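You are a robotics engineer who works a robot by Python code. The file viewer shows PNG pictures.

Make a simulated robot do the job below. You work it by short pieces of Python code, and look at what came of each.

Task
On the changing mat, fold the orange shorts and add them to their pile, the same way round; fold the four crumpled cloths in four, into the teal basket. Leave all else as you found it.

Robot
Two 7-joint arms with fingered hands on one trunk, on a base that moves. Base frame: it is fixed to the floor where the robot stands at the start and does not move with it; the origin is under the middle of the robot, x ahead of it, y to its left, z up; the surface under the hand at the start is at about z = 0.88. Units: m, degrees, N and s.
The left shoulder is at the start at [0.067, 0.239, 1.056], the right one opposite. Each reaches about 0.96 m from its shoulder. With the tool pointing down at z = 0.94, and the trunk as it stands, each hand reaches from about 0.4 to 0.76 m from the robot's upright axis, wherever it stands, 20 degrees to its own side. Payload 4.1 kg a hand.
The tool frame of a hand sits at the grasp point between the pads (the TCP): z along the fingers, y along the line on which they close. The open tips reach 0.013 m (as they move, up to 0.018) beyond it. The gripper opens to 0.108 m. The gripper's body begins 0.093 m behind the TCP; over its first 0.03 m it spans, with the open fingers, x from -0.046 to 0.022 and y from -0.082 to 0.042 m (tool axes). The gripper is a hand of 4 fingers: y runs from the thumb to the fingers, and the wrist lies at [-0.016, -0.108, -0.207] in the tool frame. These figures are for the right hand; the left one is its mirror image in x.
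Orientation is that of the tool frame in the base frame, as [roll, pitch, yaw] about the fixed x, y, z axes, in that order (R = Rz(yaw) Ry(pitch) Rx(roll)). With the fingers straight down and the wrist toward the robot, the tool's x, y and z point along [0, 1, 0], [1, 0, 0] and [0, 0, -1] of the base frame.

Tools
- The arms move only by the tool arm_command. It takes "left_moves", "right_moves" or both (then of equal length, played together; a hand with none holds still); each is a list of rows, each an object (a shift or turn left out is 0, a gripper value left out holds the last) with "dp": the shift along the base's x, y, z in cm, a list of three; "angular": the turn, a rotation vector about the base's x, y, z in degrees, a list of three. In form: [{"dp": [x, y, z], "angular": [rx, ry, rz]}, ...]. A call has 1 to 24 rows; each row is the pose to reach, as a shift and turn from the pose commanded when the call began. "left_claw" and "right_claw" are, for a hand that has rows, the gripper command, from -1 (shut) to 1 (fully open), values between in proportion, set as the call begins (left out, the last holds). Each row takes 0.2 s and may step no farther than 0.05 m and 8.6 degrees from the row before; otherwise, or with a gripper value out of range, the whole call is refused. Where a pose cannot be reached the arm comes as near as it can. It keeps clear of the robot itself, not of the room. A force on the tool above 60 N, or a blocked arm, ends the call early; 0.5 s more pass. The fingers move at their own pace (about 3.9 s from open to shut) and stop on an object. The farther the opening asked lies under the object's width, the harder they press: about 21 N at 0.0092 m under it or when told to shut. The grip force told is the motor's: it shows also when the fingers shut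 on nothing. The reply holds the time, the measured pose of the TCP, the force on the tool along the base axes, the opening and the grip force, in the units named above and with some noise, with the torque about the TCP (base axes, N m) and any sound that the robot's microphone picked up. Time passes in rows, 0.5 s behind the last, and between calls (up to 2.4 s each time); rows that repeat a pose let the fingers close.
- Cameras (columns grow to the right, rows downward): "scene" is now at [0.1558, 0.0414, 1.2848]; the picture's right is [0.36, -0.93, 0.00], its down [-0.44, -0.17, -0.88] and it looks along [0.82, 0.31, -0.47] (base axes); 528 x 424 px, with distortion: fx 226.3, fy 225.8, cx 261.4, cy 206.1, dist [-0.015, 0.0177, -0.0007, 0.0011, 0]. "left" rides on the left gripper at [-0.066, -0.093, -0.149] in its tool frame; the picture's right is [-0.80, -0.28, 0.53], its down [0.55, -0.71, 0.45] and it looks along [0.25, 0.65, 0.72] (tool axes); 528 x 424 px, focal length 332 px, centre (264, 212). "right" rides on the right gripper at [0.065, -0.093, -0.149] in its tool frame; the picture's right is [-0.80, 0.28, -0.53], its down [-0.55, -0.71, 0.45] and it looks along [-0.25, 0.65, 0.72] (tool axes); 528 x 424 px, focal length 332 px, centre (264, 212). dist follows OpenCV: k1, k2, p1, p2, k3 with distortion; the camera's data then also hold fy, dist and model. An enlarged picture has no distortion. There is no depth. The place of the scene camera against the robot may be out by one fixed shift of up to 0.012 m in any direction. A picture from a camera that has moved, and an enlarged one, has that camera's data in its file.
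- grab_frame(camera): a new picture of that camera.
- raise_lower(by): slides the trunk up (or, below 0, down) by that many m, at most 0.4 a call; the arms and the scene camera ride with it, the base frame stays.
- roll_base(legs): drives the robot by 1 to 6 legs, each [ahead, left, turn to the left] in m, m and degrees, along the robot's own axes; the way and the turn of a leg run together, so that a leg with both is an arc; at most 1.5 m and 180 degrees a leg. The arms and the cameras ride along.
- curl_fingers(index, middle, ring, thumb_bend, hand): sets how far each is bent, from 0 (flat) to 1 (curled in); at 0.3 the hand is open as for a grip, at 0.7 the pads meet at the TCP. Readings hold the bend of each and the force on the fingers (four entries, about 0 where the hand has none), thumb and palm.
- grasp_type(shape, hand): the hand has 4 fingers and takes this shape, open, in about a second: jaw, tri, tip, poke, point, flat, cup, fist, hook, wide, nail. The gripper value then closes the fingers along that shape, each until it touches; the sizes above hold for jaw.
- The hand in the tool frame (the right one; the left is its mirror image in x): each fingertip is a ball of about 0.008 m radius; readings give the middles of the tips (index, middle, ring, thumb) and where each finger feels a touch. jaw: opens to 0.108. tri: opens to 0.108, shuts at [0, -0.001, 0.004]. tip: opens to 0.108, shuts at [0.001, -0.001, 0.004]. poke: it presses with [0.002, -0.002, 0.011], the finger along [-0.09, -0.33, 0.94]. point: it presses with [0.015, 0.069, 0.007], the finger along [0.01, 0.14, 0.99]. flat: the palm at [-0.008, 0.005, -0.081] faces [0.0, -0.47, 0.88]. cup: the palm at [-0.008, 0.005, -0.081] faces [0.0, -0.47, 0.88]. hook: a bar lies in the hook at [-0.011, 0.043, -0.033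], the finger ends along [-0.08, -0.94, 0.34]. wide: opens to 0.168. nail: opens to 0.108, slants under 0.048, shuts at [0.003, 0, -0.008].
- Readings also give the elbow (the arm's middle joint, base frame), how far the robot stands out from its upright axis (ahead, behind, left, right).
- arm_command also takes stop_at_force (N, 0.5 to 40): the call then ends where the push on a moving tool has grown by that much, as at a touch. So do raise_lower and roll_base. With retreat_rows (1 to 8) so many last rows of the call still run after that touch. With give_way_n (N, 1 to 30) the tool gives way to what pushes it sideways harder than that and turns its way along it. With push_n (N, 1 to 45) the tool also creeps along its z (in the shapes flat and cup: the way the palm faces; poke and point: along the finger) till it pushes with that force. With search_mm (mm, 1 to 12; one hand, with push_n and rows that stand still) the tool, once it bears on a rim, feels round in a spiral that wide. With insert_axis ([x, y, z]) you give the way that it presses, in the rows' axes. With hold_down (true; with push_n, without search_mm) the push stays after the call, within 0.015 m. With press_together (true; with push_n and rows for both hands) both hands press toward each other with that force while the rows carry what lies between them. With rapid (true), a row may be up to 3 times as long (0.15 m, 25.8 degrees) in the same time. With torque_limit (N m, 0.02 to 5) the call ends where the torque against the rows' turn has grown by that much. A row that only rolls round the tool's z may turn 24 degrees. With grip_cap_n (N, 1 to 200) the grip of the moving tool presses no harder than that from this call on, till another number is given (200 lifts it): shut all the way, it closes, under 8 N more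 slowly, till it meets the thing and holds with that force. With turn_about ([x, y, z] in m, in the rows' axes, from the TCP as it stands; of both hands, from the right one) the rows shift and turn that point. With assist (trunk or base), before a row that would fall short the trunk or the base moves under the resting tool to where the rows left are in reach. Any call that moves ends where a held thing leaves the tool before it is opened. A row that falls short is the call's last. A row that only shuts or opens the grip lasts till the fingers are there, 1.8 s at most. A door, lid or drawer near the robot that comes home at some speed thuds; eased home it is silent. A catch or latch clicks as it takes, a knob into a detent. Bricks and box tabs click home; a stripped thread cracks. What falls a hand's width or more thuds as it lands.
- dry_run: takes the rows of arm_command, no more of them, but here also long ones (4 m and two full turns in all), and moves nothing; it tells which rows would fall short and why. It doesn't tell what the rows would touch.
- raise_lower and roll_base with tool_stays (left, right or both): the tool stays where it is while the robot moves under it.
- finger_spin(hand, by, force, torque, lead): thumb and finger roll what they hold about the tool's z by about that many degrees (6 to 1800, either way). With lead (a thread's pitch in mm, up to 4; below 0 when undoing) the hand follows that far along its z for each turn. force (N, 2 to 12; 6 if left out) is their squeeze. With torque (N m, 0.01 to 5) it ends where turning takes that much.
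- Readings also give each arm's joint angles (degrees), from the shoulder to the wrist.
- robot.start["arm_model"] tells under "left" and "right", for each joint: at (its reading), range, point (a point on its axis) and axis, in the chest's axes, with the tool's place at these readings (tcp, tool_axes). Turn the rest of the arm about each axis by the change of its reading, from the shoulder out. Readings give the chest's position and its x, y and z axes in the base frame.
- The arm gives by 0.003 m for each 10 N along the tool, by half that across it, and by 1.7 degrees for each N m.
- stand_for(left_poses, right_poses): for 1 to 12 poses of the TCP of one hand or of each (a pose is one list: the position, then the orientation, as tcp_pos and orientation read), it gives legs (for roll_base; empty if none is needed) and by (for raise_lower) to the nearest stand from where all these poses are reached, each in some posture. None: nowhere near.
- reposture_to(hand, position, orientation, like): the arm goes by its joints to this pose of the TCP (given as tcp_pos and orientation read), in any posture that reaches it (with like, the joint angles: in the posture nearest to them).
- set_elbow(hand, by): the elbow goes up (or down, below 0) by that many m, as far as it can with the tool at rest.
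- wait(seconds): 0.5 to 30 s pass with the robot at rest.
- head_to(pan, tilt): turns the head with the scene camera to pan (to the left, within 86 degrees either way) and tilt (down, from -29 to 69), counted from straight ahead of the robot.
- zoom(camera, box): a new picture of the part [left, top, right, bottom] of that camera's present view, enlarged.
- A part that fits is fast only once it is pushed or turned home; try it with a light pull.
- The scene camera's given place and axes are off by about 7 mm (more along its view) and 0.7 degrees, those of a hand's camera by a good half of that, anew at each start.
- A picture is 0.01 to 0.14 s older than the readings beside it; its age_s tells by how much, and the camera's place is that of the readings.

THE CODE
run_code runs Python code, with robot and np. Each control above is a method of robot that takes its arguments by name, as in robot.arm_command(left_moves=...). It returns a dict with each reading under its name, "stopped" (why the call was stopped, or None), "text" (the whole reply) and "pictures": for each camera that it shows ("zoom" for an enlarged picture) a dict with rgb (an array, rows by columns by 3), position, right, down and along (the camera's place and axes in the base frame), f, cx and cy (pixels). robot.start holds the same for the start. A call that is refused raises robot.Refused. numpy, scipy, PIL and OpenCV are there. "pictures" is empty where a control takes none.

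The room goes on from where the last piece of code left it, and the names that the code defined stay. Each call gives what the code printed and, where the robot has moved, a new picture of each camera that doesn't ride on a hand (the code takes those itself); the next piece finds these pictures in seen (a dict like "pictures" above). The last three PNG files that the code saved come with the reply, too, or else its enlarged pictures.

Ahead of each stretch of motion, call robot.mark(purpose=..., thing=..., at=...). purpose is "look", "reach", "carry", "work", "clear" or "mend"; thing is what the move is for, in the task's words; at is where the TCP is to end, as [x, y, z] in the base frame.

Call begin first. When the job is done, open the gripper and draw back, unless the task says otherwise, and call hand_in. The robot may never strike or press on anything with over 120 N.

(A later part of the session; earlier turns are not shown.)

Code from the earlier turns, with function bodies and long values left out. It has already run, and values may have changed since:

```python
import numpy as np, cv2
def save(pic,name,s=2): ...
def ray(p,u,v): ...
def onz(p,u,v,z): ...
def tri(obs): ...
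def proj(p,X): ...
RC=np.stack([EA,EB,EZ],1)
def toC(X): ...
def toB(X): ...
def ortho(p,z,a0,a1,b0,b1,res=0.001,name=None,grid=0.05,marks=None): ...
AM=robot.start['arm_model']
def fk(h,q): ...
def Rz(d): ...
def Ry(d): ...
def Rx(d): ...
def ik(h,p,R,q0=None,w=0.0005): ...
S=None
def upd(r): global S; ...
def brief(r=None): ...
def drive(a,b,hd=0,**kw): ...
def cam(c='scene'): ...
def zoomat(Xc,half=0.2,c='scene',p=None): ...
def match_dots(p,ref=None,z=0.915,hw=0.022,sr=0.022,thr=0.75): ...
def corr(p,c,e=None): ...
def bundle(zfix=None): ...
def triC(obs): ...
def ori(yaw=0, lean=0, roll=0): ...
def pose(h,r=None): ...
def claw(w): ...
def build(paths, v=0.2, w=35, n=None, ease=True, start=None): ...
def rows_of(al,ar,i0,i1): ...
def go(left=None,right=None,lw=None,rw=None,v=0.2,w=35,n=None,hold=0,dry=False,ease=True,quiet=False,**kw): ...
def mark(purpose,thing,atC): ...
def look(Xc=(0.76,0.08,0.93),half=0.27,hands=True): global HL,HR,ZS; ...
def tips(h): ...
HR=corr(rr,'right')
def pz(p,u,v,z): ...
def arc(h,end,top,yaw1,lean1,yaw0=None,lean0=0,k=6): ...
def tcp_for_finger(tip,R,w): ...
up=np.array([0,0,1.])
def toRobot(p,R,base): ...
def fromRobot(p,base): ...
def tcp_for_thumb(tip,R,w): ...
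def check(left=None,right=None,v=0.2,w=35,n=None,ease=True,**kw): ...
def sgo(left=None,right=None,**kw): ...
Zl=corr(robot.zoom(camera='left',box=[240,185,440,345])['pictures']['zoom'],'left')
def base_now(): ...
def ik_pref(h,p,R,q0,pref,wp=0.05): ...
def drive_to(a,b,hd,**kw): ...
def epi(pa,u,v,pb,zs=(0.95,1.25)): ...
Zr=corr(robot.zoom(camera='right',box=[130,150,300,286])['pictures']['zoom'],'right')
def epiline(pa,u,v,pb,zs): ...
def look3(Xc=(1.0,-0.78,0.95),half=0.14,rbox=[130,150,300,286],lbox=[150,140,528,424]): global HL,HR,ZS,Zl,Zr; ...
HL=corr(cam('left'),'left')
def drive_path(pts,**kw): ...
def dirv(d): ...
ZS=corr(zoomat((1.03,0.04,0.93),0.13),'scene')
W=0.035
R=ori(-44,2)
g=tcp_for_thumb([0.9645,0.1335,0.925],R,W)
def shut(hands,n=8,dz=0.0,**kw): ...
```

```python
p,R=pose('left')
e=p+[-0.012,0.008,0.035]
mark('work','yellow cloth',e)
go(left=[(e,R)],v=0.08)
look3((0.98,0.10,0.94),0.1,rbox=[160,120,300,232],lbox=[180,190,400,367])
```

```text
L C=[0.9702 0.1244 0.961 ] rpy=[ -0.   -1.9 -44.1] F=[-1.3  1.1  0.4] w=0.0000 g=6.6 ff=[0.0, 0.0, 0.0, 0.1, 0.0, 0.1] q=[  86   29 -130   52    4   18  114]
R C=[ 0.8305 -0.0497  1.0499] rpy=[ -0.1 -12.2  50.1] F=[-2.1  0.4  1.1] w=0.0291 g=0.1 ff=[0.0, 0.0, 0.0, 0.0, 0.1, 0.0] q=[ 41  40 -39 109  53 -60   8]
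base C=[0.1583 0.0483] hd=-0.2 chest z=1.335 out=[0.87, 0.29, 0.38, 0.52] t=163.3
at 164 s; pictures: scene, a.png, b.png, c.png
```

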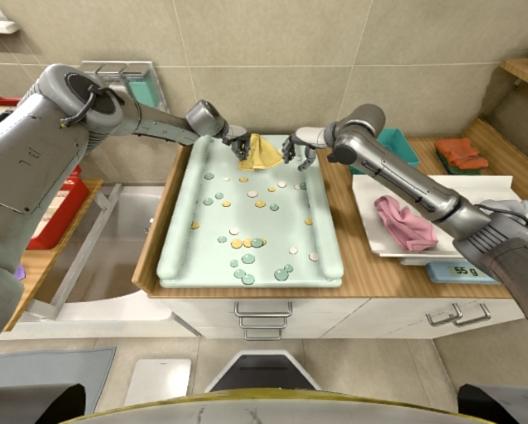

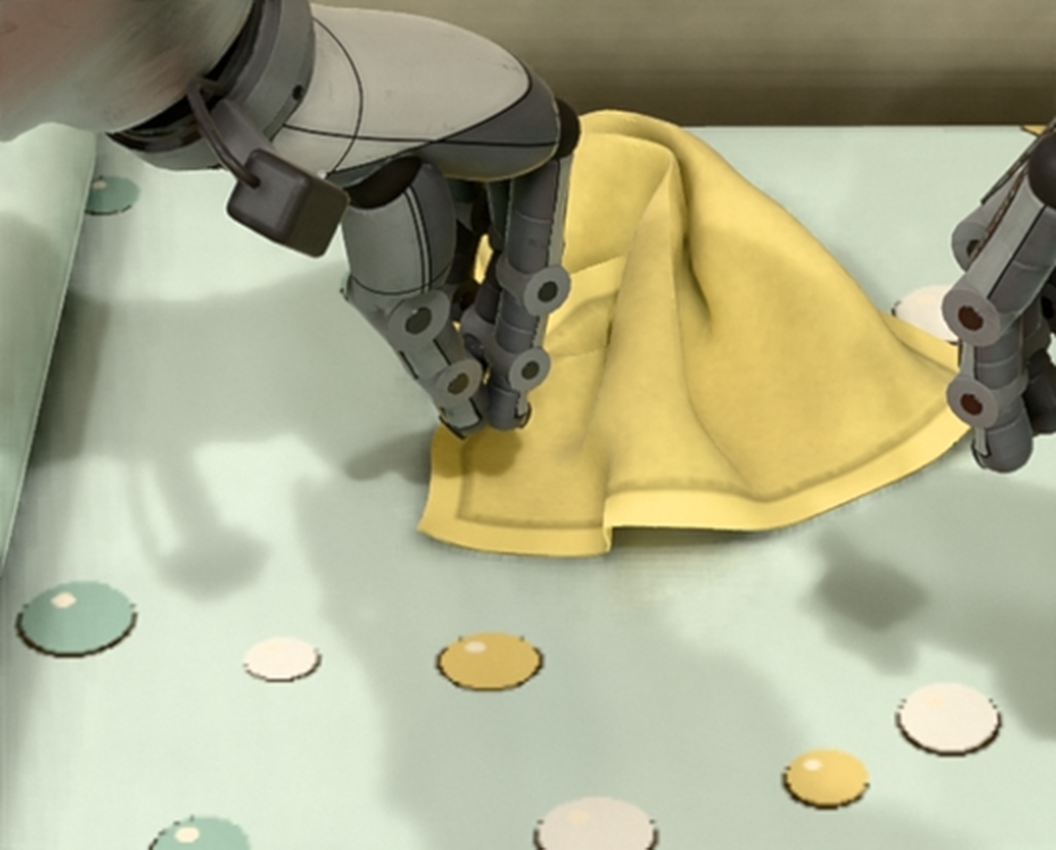

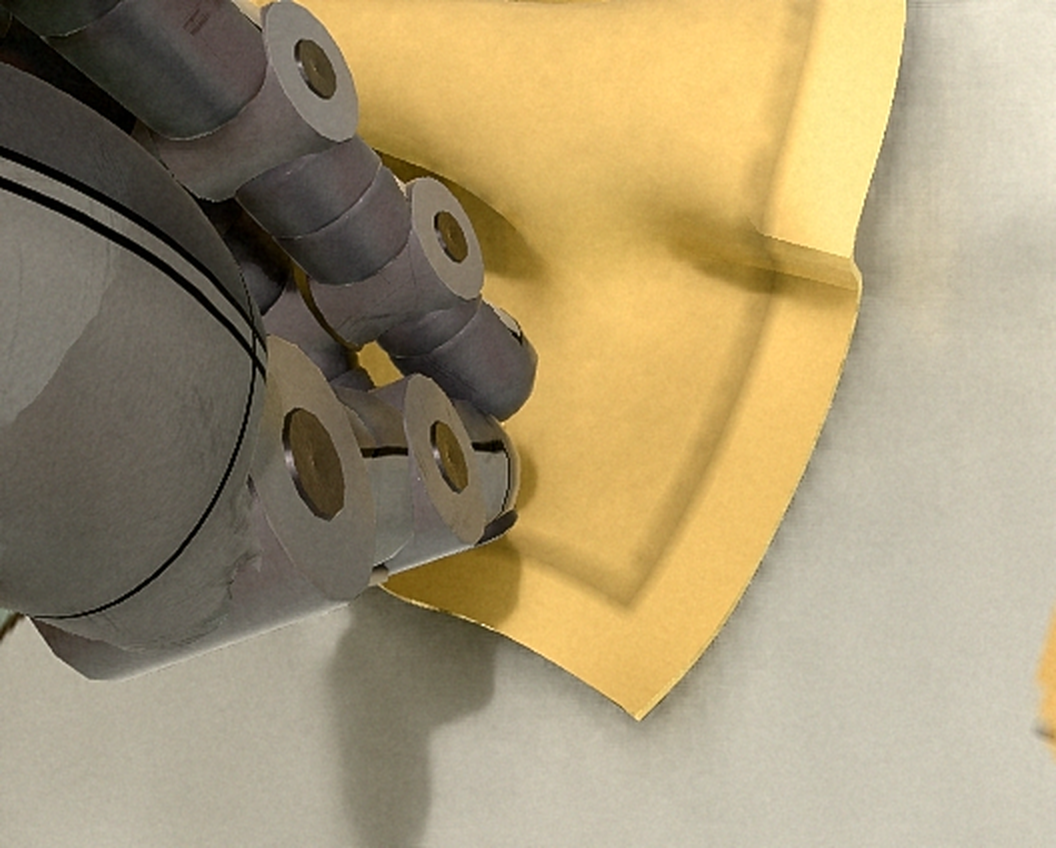

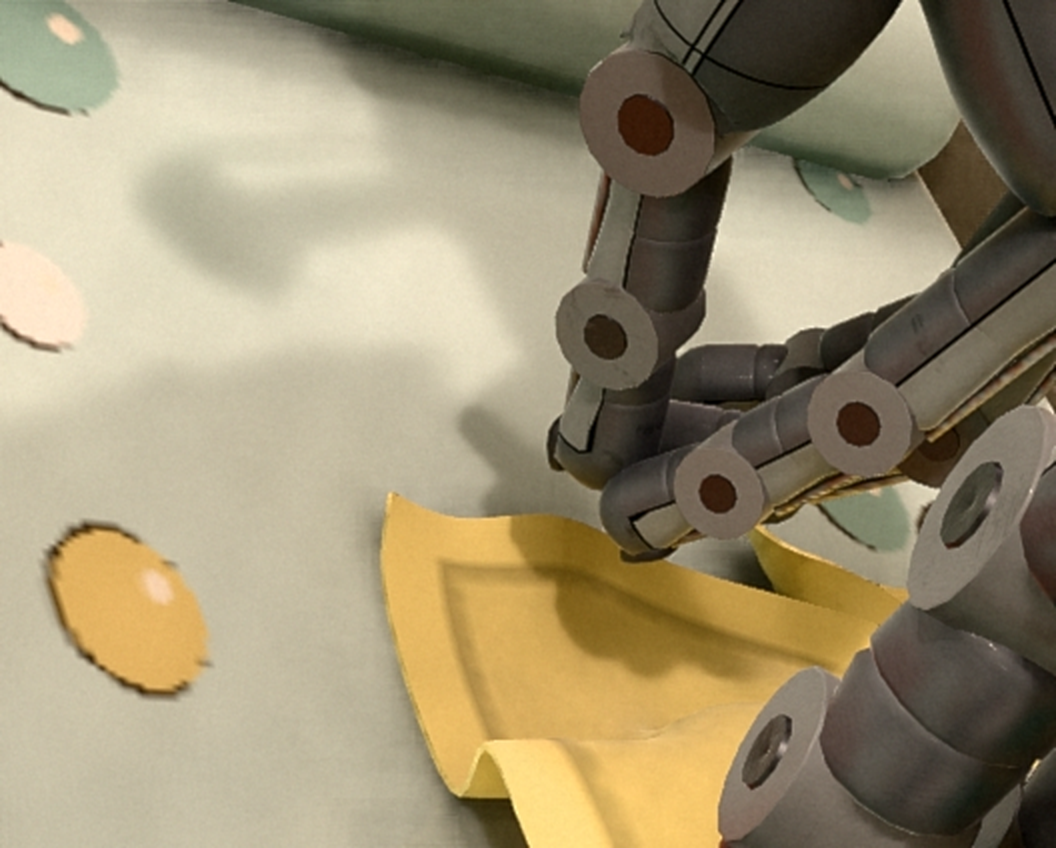

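```python
print([k for k in S.keys()])
print(S['left_ft_torque'] if 'left_ft_torque' in S else None)
print(np.array(S['right_fingertips']),np.array(S['left_fingertips']))
print(triC([(ZS,417,529),(Zl,640,720),(Zr,389,492)]))
ortho(Zr,0.919,0.92,1.08,0.04,0.18,0.0002,'b.png',grid=0.02);
ortho(ZS,0.919,0.92,1.10,-0.06,0.18,0.00025,'a.png',grid=0.02);
```

```text
['stopped', 'text', 't', 'left_tcp_pos', 'left_orientation', 'left_ft_force', 'left_wrist_torque', 'left_width', 'left_finger_force', 'left_shape', 'left_bend', 'left_finger forces', 'left_fingertips', 'left_joint angles', 'left_elbow', 'right_tcp_pos', 'right_orientation', 'right_ft_force', 'right_wrist_torque', 'right_width', 'right_finger_force', 'right_shape', 'right_bend', 'right_finger forces', 'right_fingertips', 'right_joint angles', 'right_elbow', "left joints allow a turn about the tool's z of", 'trunk travel left (down, up)', 'robot x, y, heading', 'stands out', 'chest position', 'chest axes', 'head pan, tilt', 'stops so far', 'pictures']
None
[[ 0.0093  0.0217  0.0037]
 [-0.0098  0.0227  0.0036]
 [-0.028   0.0226 -0.0004]
 [-0.0011 -0.0225  0.0034]] [[-0.0087  0.0043  0.0053]
 [ 0.0105  0.0027  0.0039]
 [ 0.0281  0.0035 -0.0006]
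 [-0.0009 -0.0061  0.0019]]
(array([0.9502, 0.1439, 0.9213]), array([0.0006, 0.0003, 0.0003]))
at 164 s; pictures: b.png, a.png
```

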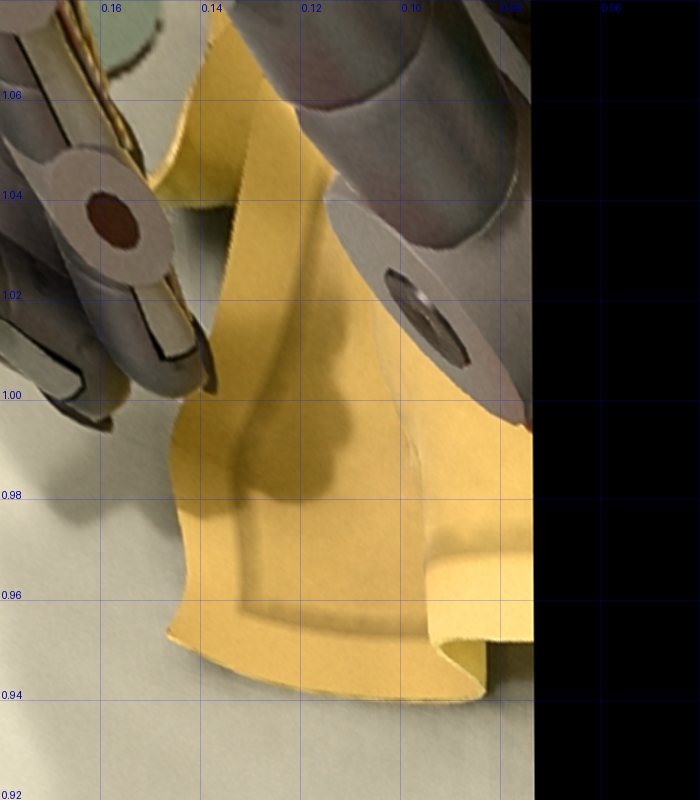

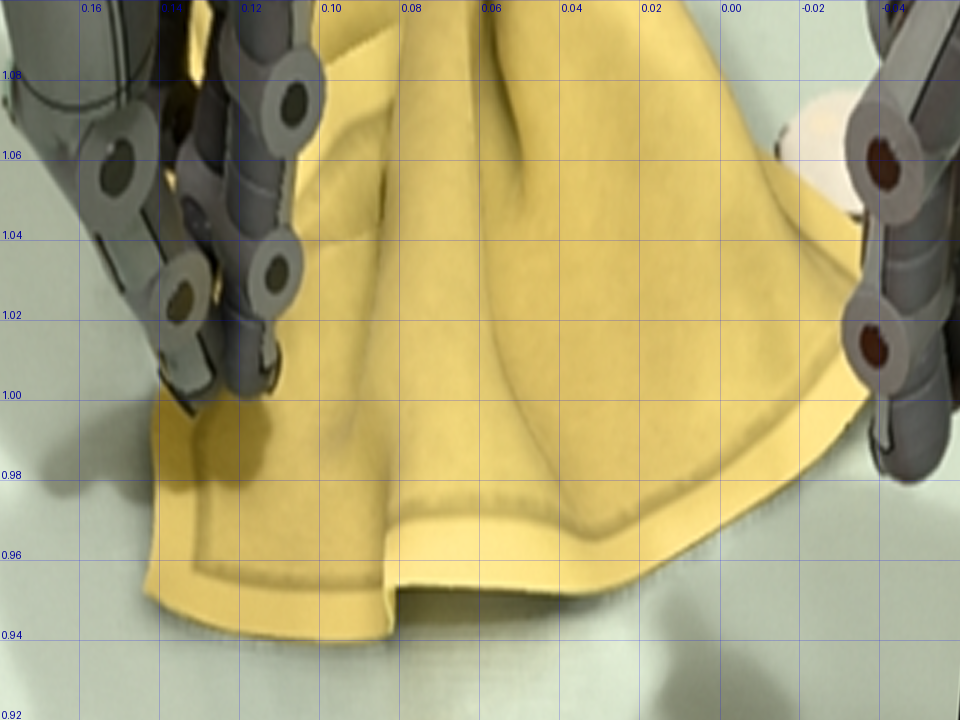

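```python
W=0.056;R=ori(-27,1.0)
g=tcp_for_thumb([0.960,0.131,0.925],R,W);g[2]=0.9255
print(g)
mark('mend','yellow cloth',g)
p,_=pose('left')
sgo(left=[(g+up*0.022,R)],lw=W,n=7,hold=2)
T0=np.array(S['left_wrist_torque'])
go(left=[(g,R)],n=4,hold=2)
print(tips('left'),toC(T0),toC(S['left_wrist_torque']))
look3((0.98,0.10,0.93),0.1,rbox=[160,120,300,232],lbox=[160,170,420,379])
```

```text
[0.992  0.1147 0.9255]
L C=[0.9919 0.1137 0.9471] rpy=[  0.   -0.7 -27.3] F=[-0.7  2.1  0.4] w=0.0535 g=0.1 ff=[0.0, 0.0, 0.0, 0.0, 0.0, 0.0] q=[  90   21 -144   48   11   11  134]
R C=[ 0.8303 -0.0499  1.0499] rpy=[ -0.1 -12.2  50.1] F=[-2.3  0.3  1.2] w=0.0291 g=0.0 ff=[0.1, 0.1, 0.1, 0.0, 0.0, 0.0] q=[ 41  40 -39 109  53 -60   8]
base C=[0.1583 0.0483] hd=-0.2 chest z=1.335 out=[0.91, 0.29, 0.32, 0.52] t=165.8
L C=[0.9926 0.1153 0.9294] rpy=[ -0.1  -1.  -26.7] F=[-1.8  0.9  7.5] w=0.0562 g=0.1 ff=[0.0, 0.0, 0.0, 0.1, 1.0, 0.1] q=[  87   20 -143   45   12   11  133]
R C=[ 0.8298 -0.0503  1.05  ] rpy=[ -0.1 -12.2  50.1] F=[-1.8  0.5  1.4] w=0.0291 g=0.0 ff=[0.0, 0.0, 0.0, 0.0, 0.1, 0.1] q=[ 41  40 -39 109  53 -60   8]
base C=[0.1583 0.0483] hd=-0.2 chest z=1.335 out=[0.91, 0.29, 0.31, 0.52] t=167.6
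[[1.0204 0.091  0.926 ]
 [1.0285 0.1086 0.9261]
 [1.038  0.1237 0.93  ]
 [0.9627 0.1349 0.926 ]] [-0.2786 -0.0016 -0.09  ] [-0.1451  0.0121 -0.2   ]
at 168 s; pictures: scene, a.png, b.png, c.png
```

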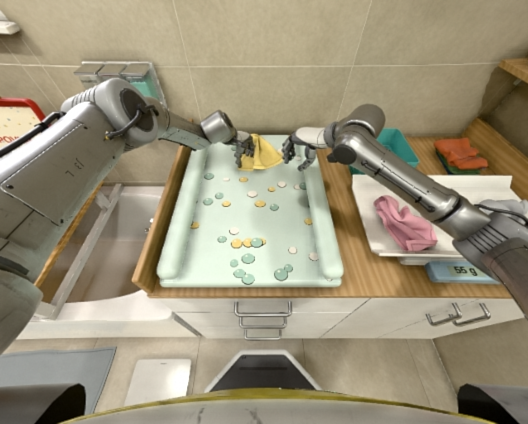

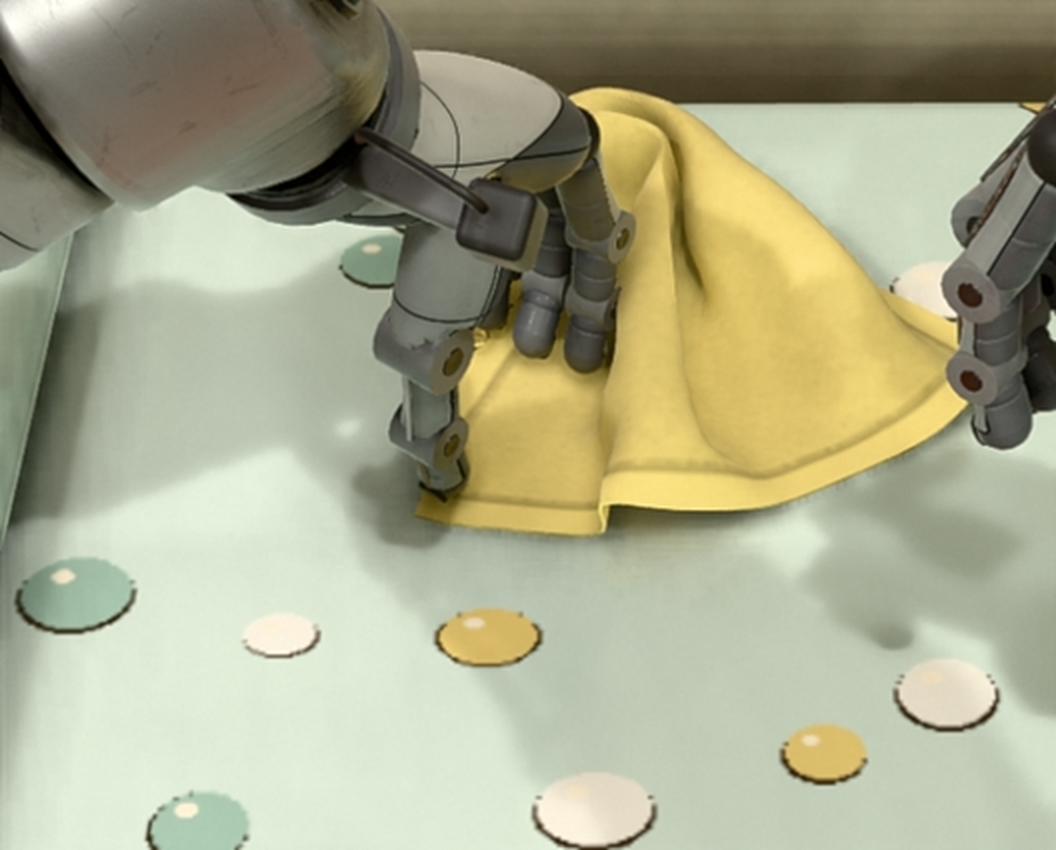

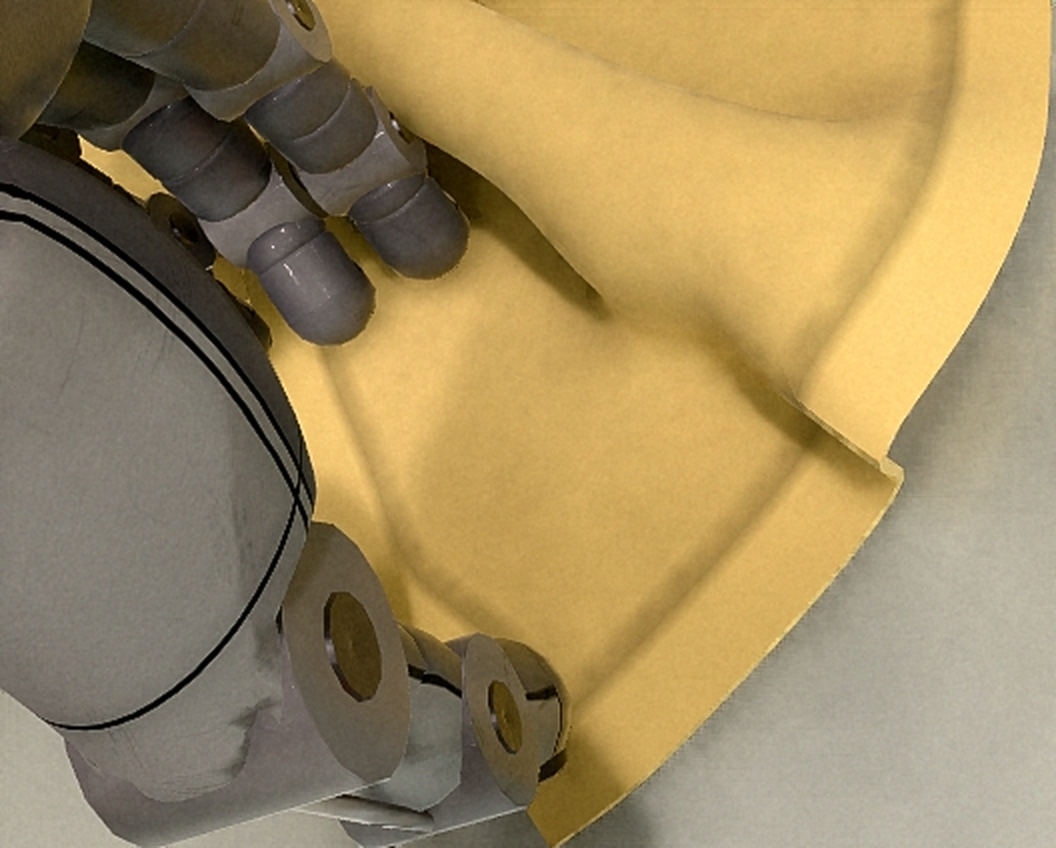

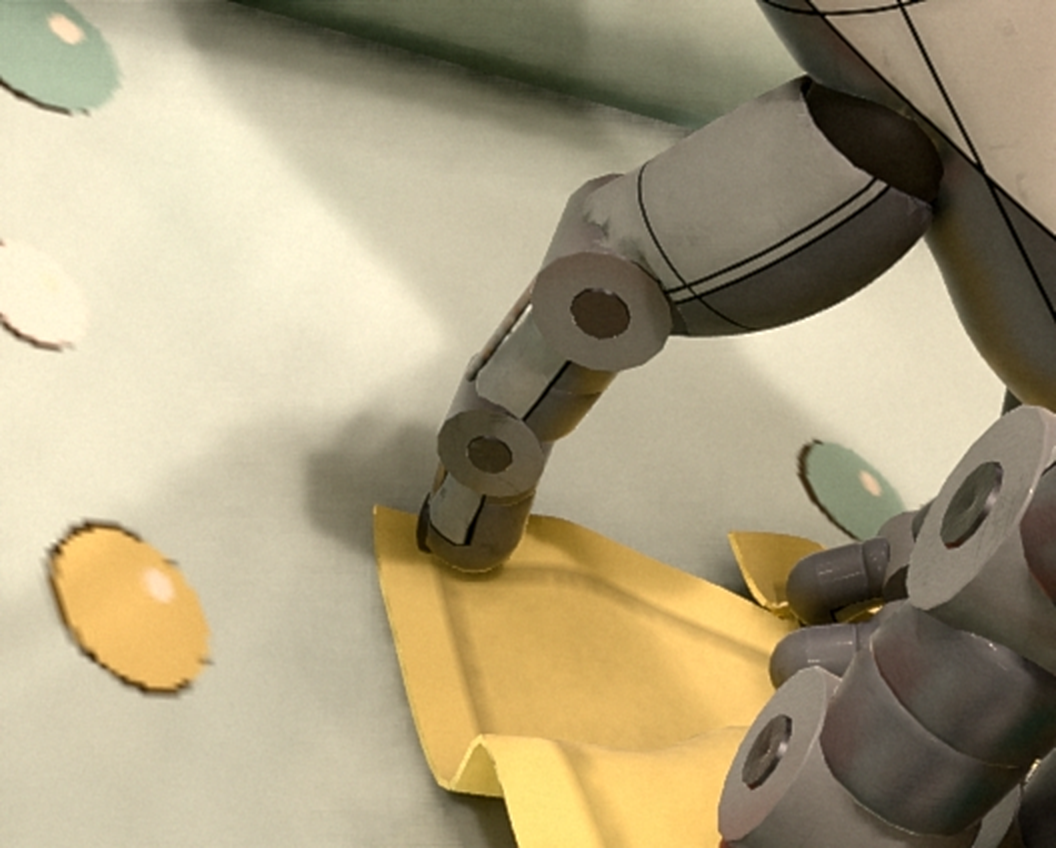

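```python
def shut(hands,n=8,dz=0.0,dlean=0.0,**kw):
    a={}
    for h in hands:
        p,R=pose(h);ax=R[:,0]   # tool x = left of the hand
        rows=[]
        for i in range(n):
            s=min(1,(i+1)/max(1,n-2))
            rows.append({'dp':[0,0,dz*100*min(1,3*s)],'angular':[float(x) for x in RC@ax*(-dlean*s**2.5)]})
        a[h+'_moves']=rows;a[h+'_claw']=-1
    r=upd(robot.arm_command(**a,**kw));brief();return r
shut(['left'],12,dz=-0.0007,dlean=2.0)
print(tips('left'))
look3((0.98,0.10,0.93),0.1,rbox=[160,120,300,232],lbox=[160,170,420,379])
```

```text
L C=[0.9925 0.1158 0.9303] rpy=[ -0.1  -2.8 -26.5] F=[-1.1  2.9  8.7] w=0.0000 g=21.3 ff=[0.0, 0.0, 0.0, 0.1, 2.4, 0.0] q=[  87   22 -140   48   10    8  131]
R C=[ 0.8298 -0.0498  1.0503] rpy=[ -0.1 -12.2  50.1] F=[-2.1  0.4  1.3] w=0.0291 g=0.2 ff=[0.0, 0.0, 0.1, 0.1, 0.0, 0.1] q=[ 41  40 -39 109  53 -60   8]
base C=[0.1583 0.0483] hd=-0.1 chest z=1.335 out=[0.89, 0.29, 0.33, 0.52] t=172.9
[[0.9878 0.1082 0.9269]
 [0.9983 0.124  0.9272]
 [1.0048 0.1396 0.9299]
 [0.9805 0.1221 0.9246]]
at 173 s; pictures: scene, a.png, b.png, c.png
```

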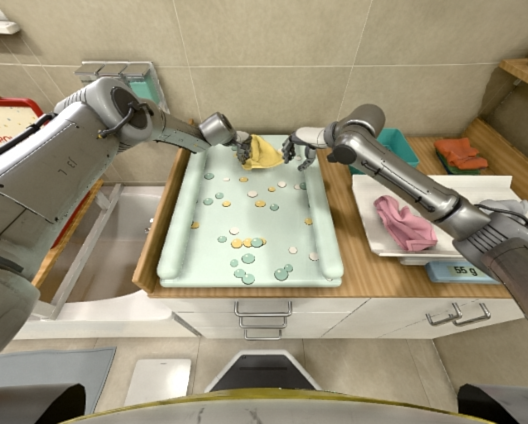

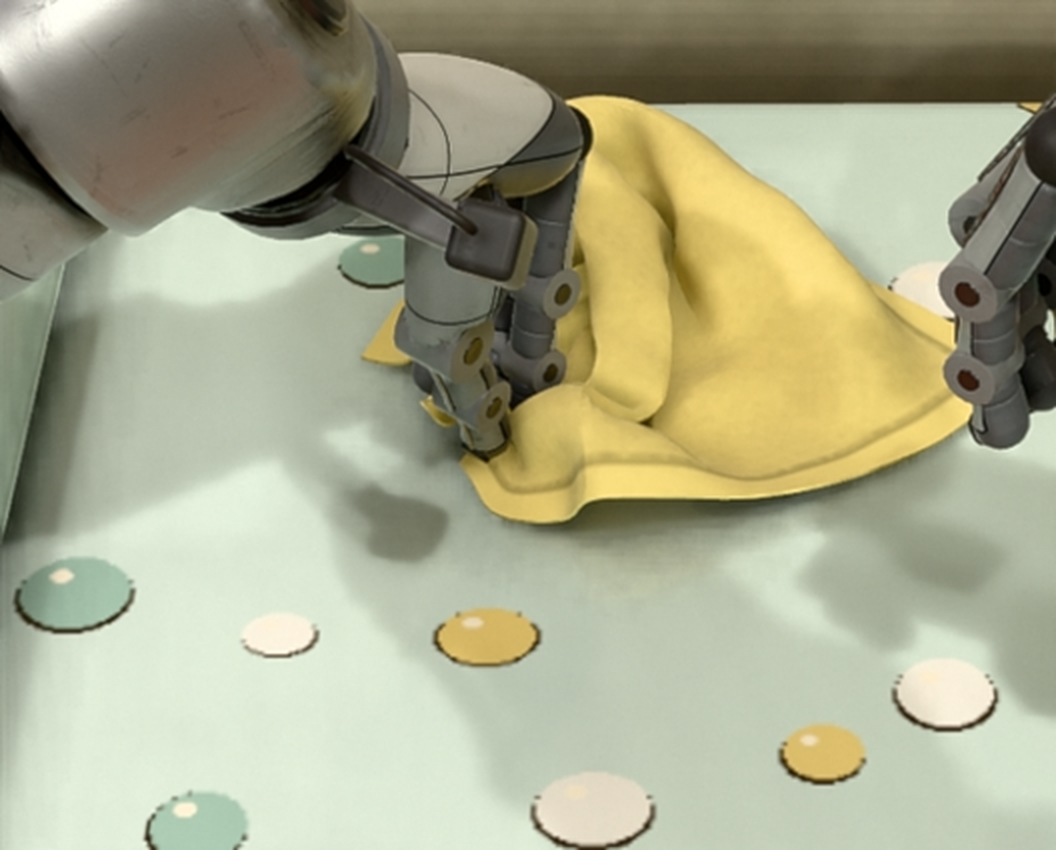

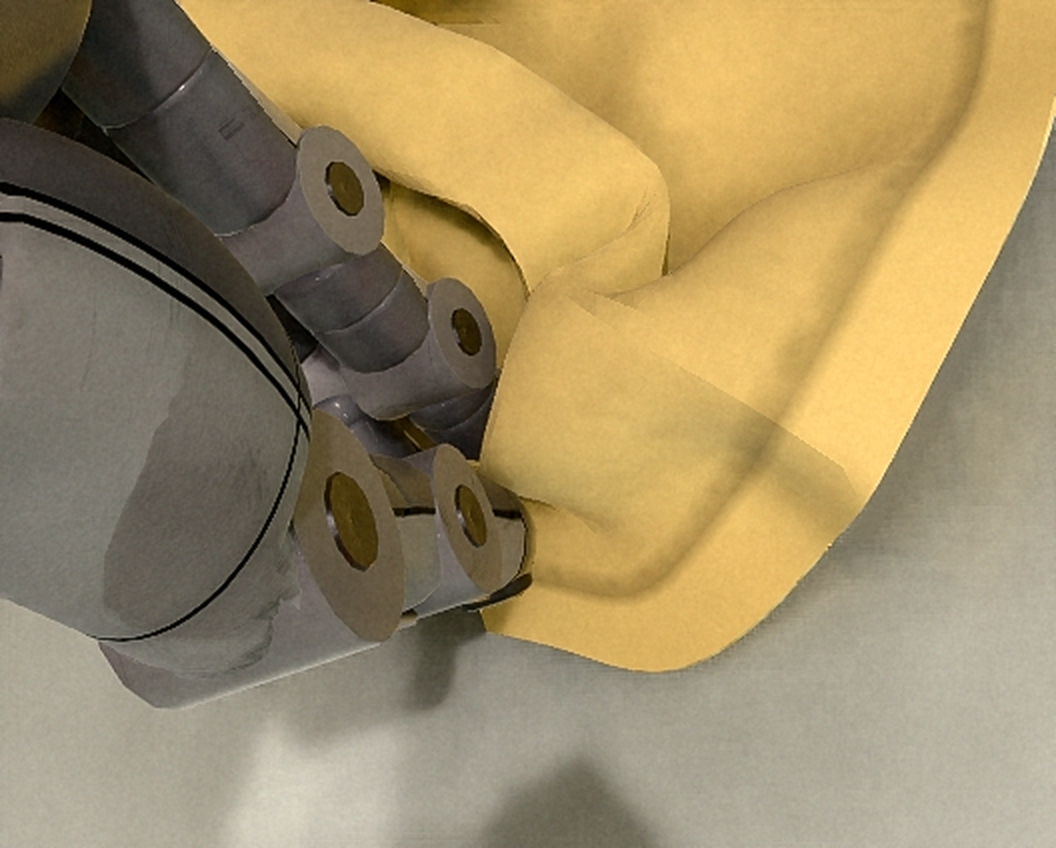

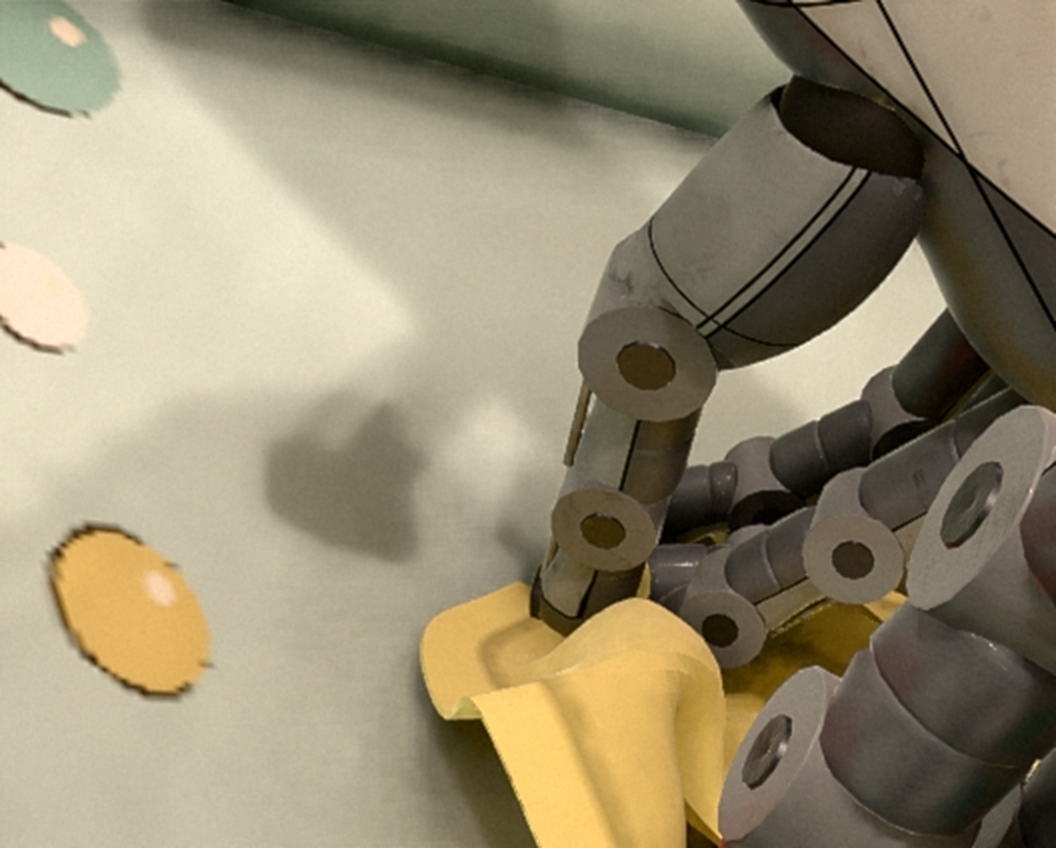

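```python
p,R=pose('left');pr,Rr=pose('right')
eL=np.array([0.80,0.125,1.235]);RL=ori(-15,15,-25)
eR=np.array([0.77,-0.075,1.045]);RR=ori(15,0,55)
L=[(p+[-0.012,0,0.05],R),((0.89,0.12,1.14),ori(-22,8,-12)),(eL,RL)]
Rr_=[(pr+[-0.008,-0.005,0],ori(46,10,6)),((0.79,-0.07,1.047),ori(28,4,35)),(eR,RR)]
print(check(L,Rr_))
print(np.array(AM['left']['range']),np.array(AM['right']['range']))
```

```text
True
[[ -66.  170.]
 [ -23.  147.]
 [-147.  147.]
 [   2.  144.]
 [-164.  164.]
 [-115.  115.]
 [-172.  172.]] [[ -66.  170.]
 [ -23.  147.]
 [-147.  147.]
 [   2.  144.]
 [-164.  164.]
 [-115.  115.]
 [-172.  172.]]
at 173 s; pictures: scene
```

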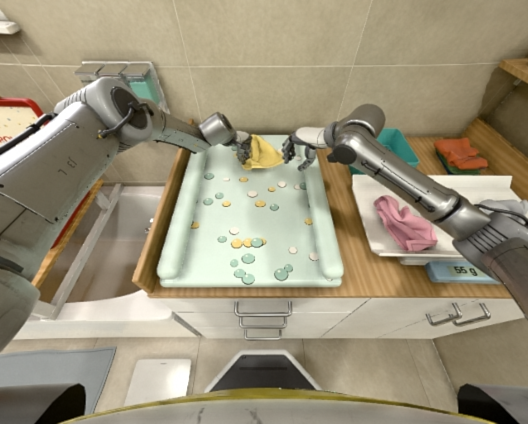

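```python
mark('work','yellow cloth',eL)
go(L,Rr_,v=0.15,w=25)
print(toC(S['left_elbow']),toC(S['right_elbow']))
look((0.80,0.10,1.08),0.22)
```

```text
L C=[0.7989 0.125  1.2299] rpy=[-24.7 -15.4 -15.1] F=[-0.7  1.9 -0.3] w=0.0000 g=21.1 ff=[0.0, 0.0, 0.0, 0.1, 0.0, 0.0] q=[ 112   67 -125  119    3  -18  141]
R C=[ 0.7696 -0.0739  1.0447] rpy=[54.9  0.  14.9] F=[-2.5 -1.1  2.7] w=0.0291 g=0.1 ff=[0.0, 0.0, 0.0, 0.1, 0.0, 0.1] q=[ 23  39 -20 111  74 -55  40]
base C=[0.1583 0.0483] hd=-0.1 chest z=1.336 out=[0.69, 0.29, 0.55, 0.54] t=176.9
[0.5005 0.5154 1.523 ] [ 0.4024 -0.4118  1.07  ]
at 178 s; pictures: scene, a.png, b.png, c.png
```

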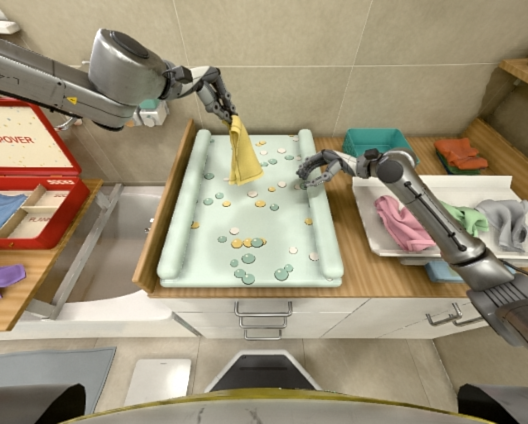

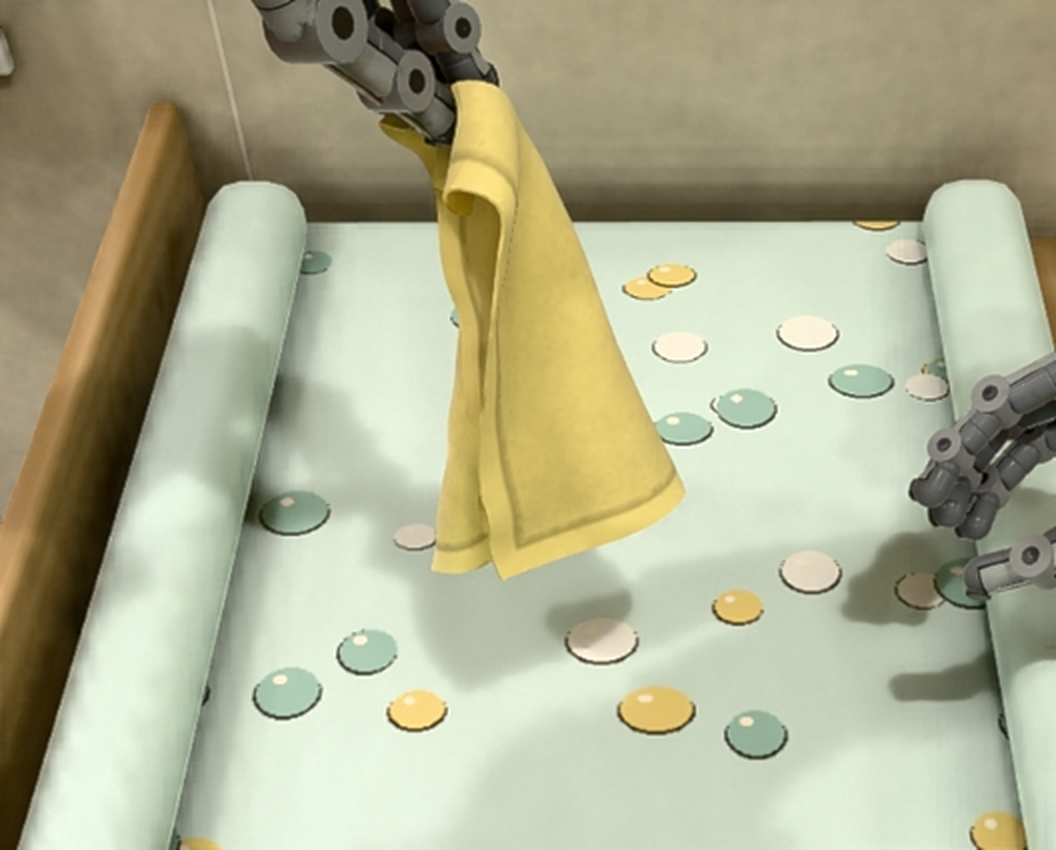

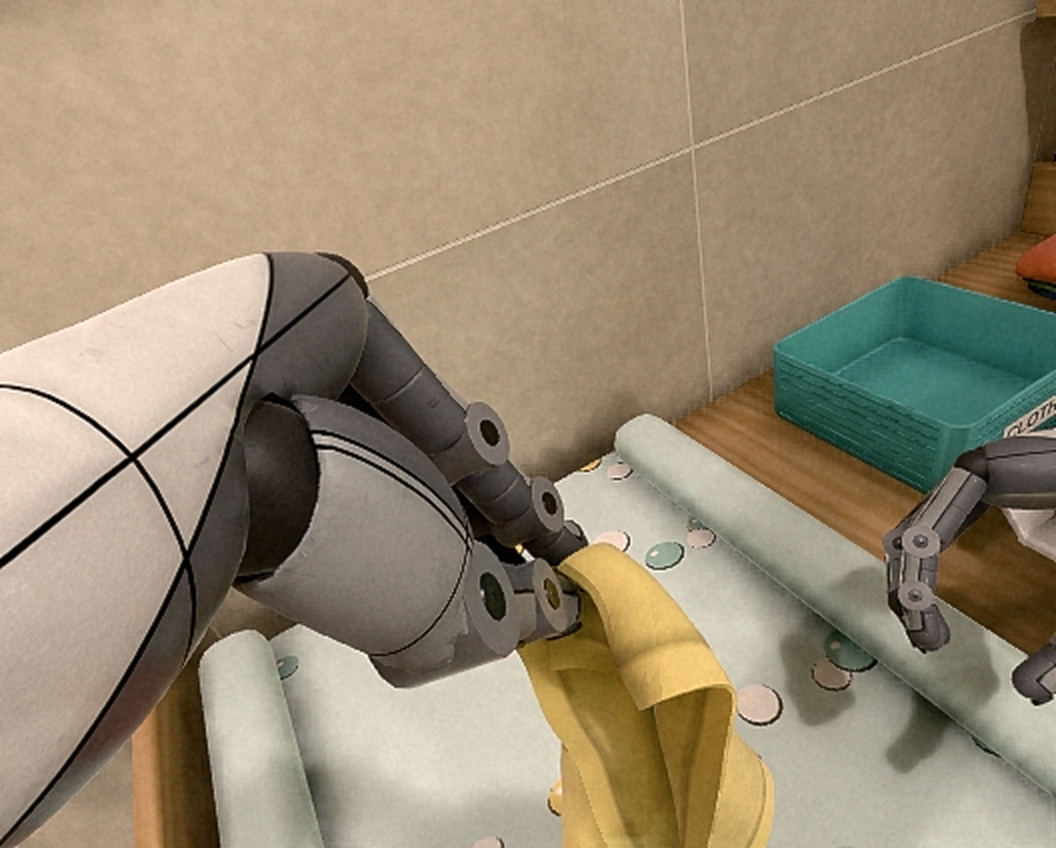

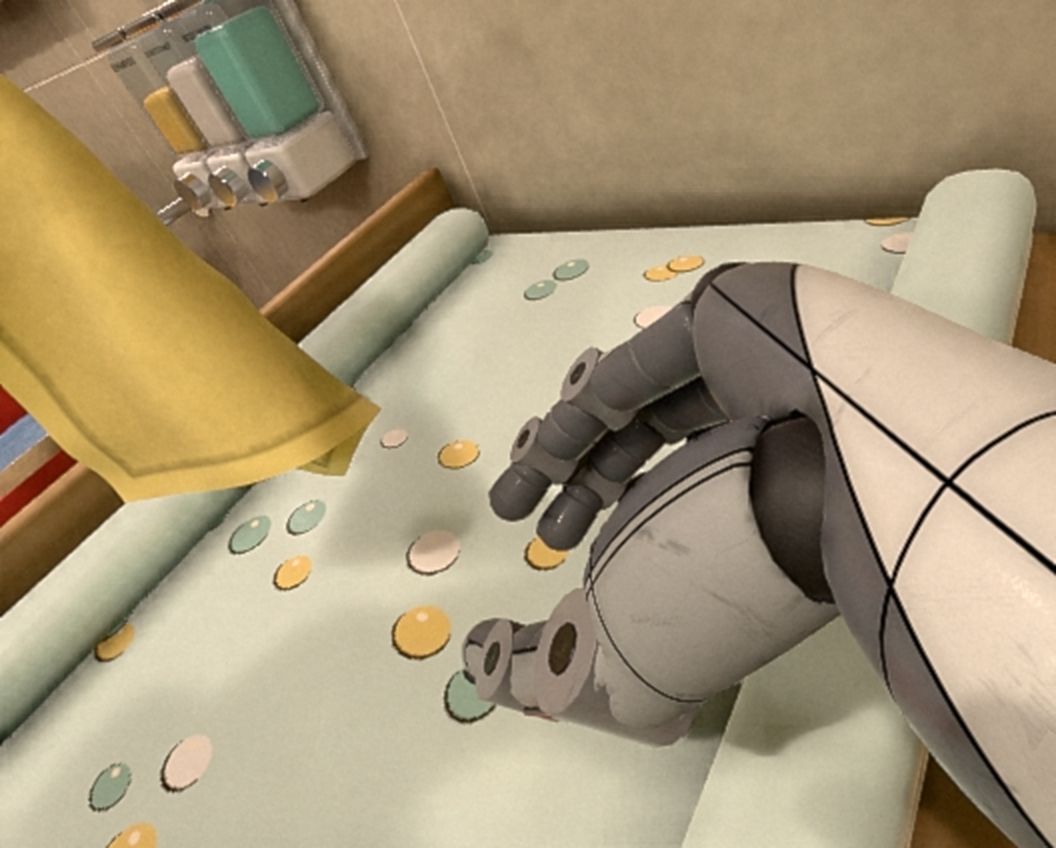

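```python
print('B',triC([(ZS,503,579),(HR,126,502)]))
print('Bin',triC([(ZS,519,548),(HR,133,472)]))
print('fold',triC([(ZS,685,490),(HR,381,410)]))
print('top hem kink',triC([(ZS,447,192),(HL,652,708)]))
for z in [1.0,1.02,1.04]: print(pz(ZS,432,572,z))
for z in [0.93,0.95,0.97]: print(pz(HR,347,475,z))
Zr=corr(robot.zoom(camera='right',box=[0,120,210,289])['pictures']['zoom'],'right');save(Zr,'c.png')
Z2=corr(zoomat((0.78,0.10,1.04),0.08),'scene');save(Z2,'a.png')
```

```text
B (array([0.7389, 0.1157, 1.0494]), array([0.0003, 0.0003]))
Bin (array([0.7476, 0.1093, 1.0593]), array([0.0005, 0.0005]))
fold (array([0.8198, 0.0431, 1.0302]), array([0.0063, 0.0063]))
top hem kink (array([0.75  , 0.1215, 1.2179]), array([0.0008, 0.0008]))
[0.7903 0.1546 1.    ]
[0.7712 0.1506 1.02  ]
[0.7521 0.1465 1.04  ]
[0.8476 0.1751 0.93  ]
[0.8363 0.1475 0.95  ]
[0.825 0.12  0.97 ]
at 179 s; pictures: c.png, a.png
```

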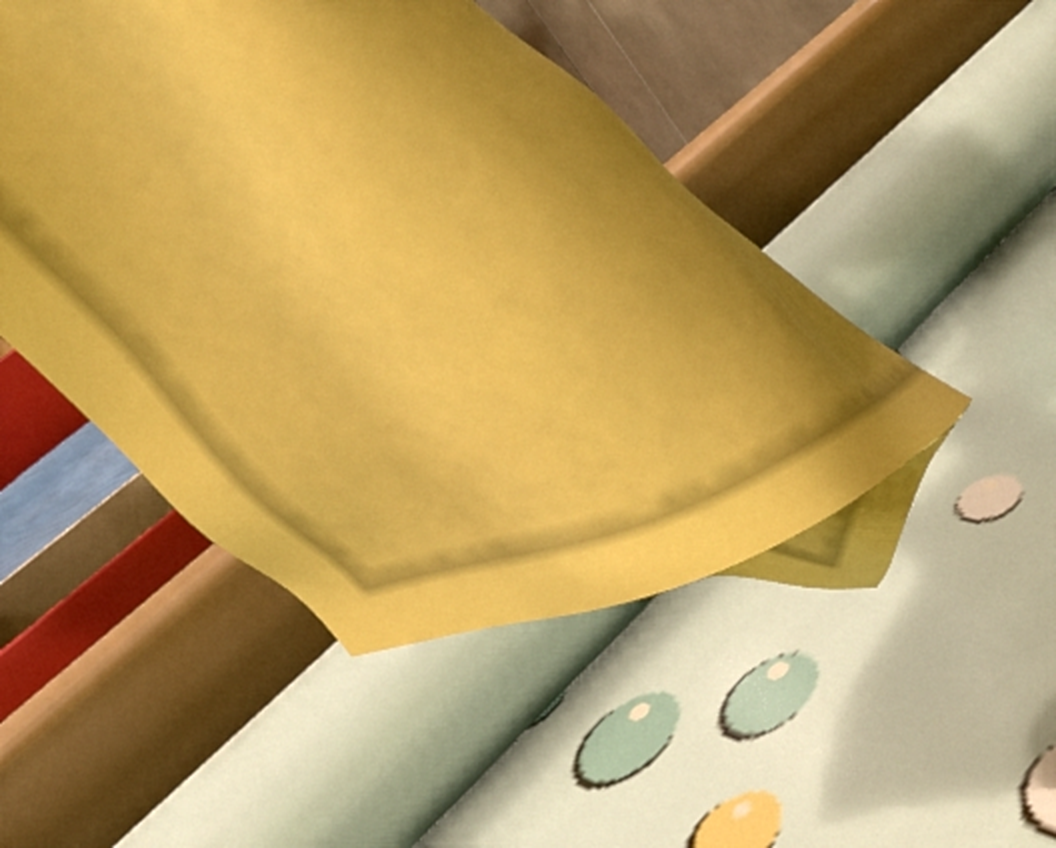

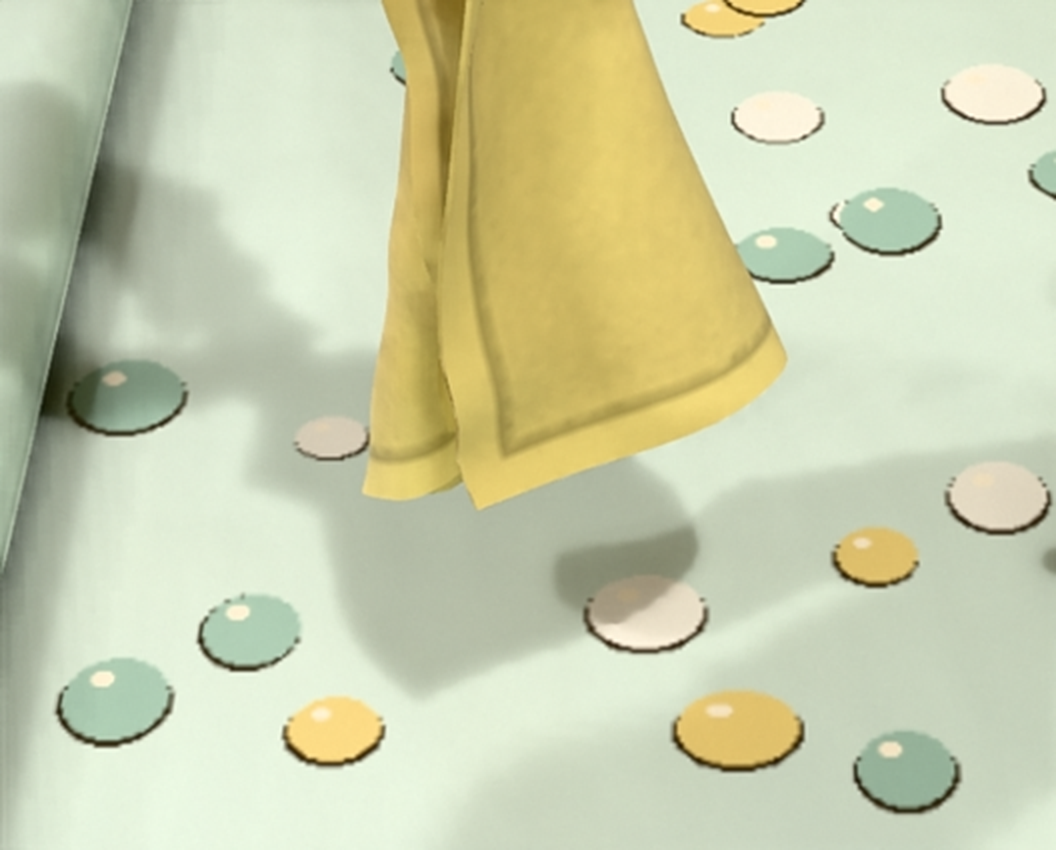

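```python
p,R=pose('left')
B=np.array([0.7389,0.1157,1.0494])
for d in [30,50,70,90]:
    print('L',d,check(left=[(p+[0.03,-0.03,0],Rz(d)@R)]))
bs=base_now()
qr=np.array(S['right_joint angles'])
for az in [-30,-10,10,30,50]:
    for roll in [60,75]:
        Rr=ori(az-90,0,roll);T=np.array([0.80,0.06,1.065])
        q,e1,e2=ik('right',*toRobot(T,Rr,bs),qr)
        print(az,roll,q.round(),round(e1,4),round(e2,1),check(right=[(T,Rr)]))
```

```text
L 30 True
L 50 True
L 70 True
L 90 True
DRY 21 rows: right hand would fall short: row 18, 19, 20, 21 (row 18: the arm would meet the robot's body; short by 0.004 m and 4.0 degrees; another posture of the arm reaches the last pose; with assist the robot looks for a place from which the rows are in reach)
-30 60 [  38.  -21.  -34.   59.  -61. -113.  165.] 0.0175 9.3 False
DRY 21 rows: right hand would fall short: row 19, 20, 21 (row 19: the arm would meet the robot's body; short by 0.007 m and 6.0 degrees; no clear posture reaches the last pose from here; it does with the base 0.0 m ahead and 0.2 to the left; it does with the tool turned by [2.0, 15.0, 0.0] degrees about the base axes; with assist the robot looks for a place from which the rows are in reach)
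-30 75 [  37.  -21.  -36.   55.  -70. -113.  170.] 0.0144 7.4 False
-10 60 [  34.  -17.  -40.   71.  -58. -110.  154.] 0.0 0.0 True
DRY 18 rows: right hand would fall short: row 18 (row 18: the arm would meet the robot's body; short by 0.003 m and 3.0 degrees; the last pose is in reach with the trunk moved by -0.7 m; with assist the robot looks for a place from which the rows are in reach)
-10 75 [  31.  -16.  -44.   67.  -68. -104.  167.] 0.0 0.0 False
10 60 [ 21. -17. -36.  87. -63. -87. 135.] 0.0 0.0 True
10 75 [ 15. -16. -36.  84. -77. -74. 152.] 0.0 0.0 True
30 60 [ 15. -12. -35. 100. -50. -72. 117.] 0.0 0.0 True
30 75 [  6. -14. -31.  96. -64. -50. 133.] 0.0 0.0 True
50 60 [ 18.   3. -38. 110. -25. -66. 109.] 0.0 0.0 True
50 75 [  6.  -9. -28. 106. -30. -40. 103.] 0.0 0.0 True
at 179 s; pictures: scene
```

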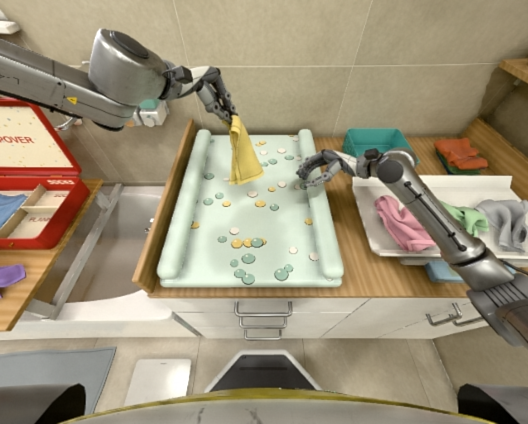

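```python
p,R=pose('left')
eR=np.array([0.755,0.0,1.08]);RR=ori(-40,0,70)
mark('reach','yellow cloth',eR)
sgo(left=[(p+[0,0,0.003],Rz(85)@R)],right=[(eR,RR)],rw=0.035,w=30)
print(toC(S['left_elbow']),toC(S['right_elbow']))
look((0.80,0.07,1.06),0.13)
```

```text
L C=[0.8001 0.1244 1.2324] rpy=[-25.1 -15.3  70. ] F=[-0.7  1.2 -0.6] w=0.0000 g=21.1 ff=[0.1, 0.0, 0.0, 0.0, 0.0, 0.1] q=[ 104   37  -94  118   66 -115  173]
R C=[0.7564 0.0005 1.0795] rpy=[ 70.2   0.  -39.6] F=[-0.8  1.   1.7] w=0.0333 g=0.0 ff=[0.0, 0.1, 0.1, 0.0, 0.0, 0.0] q=[  3  -2 -28 122 -21 -53  95]
base C=[0.1583 0.0483] hd=-0.2 chest z=1.335 out=[0.66, 0.29, 0.37, 0.3] t=183.3
[0.6083 0.3453 1.4709] [ 0.2695 -0.1638  0.955 ]
at 184 s; pictures: scene, a.png, b.png, c.png
```

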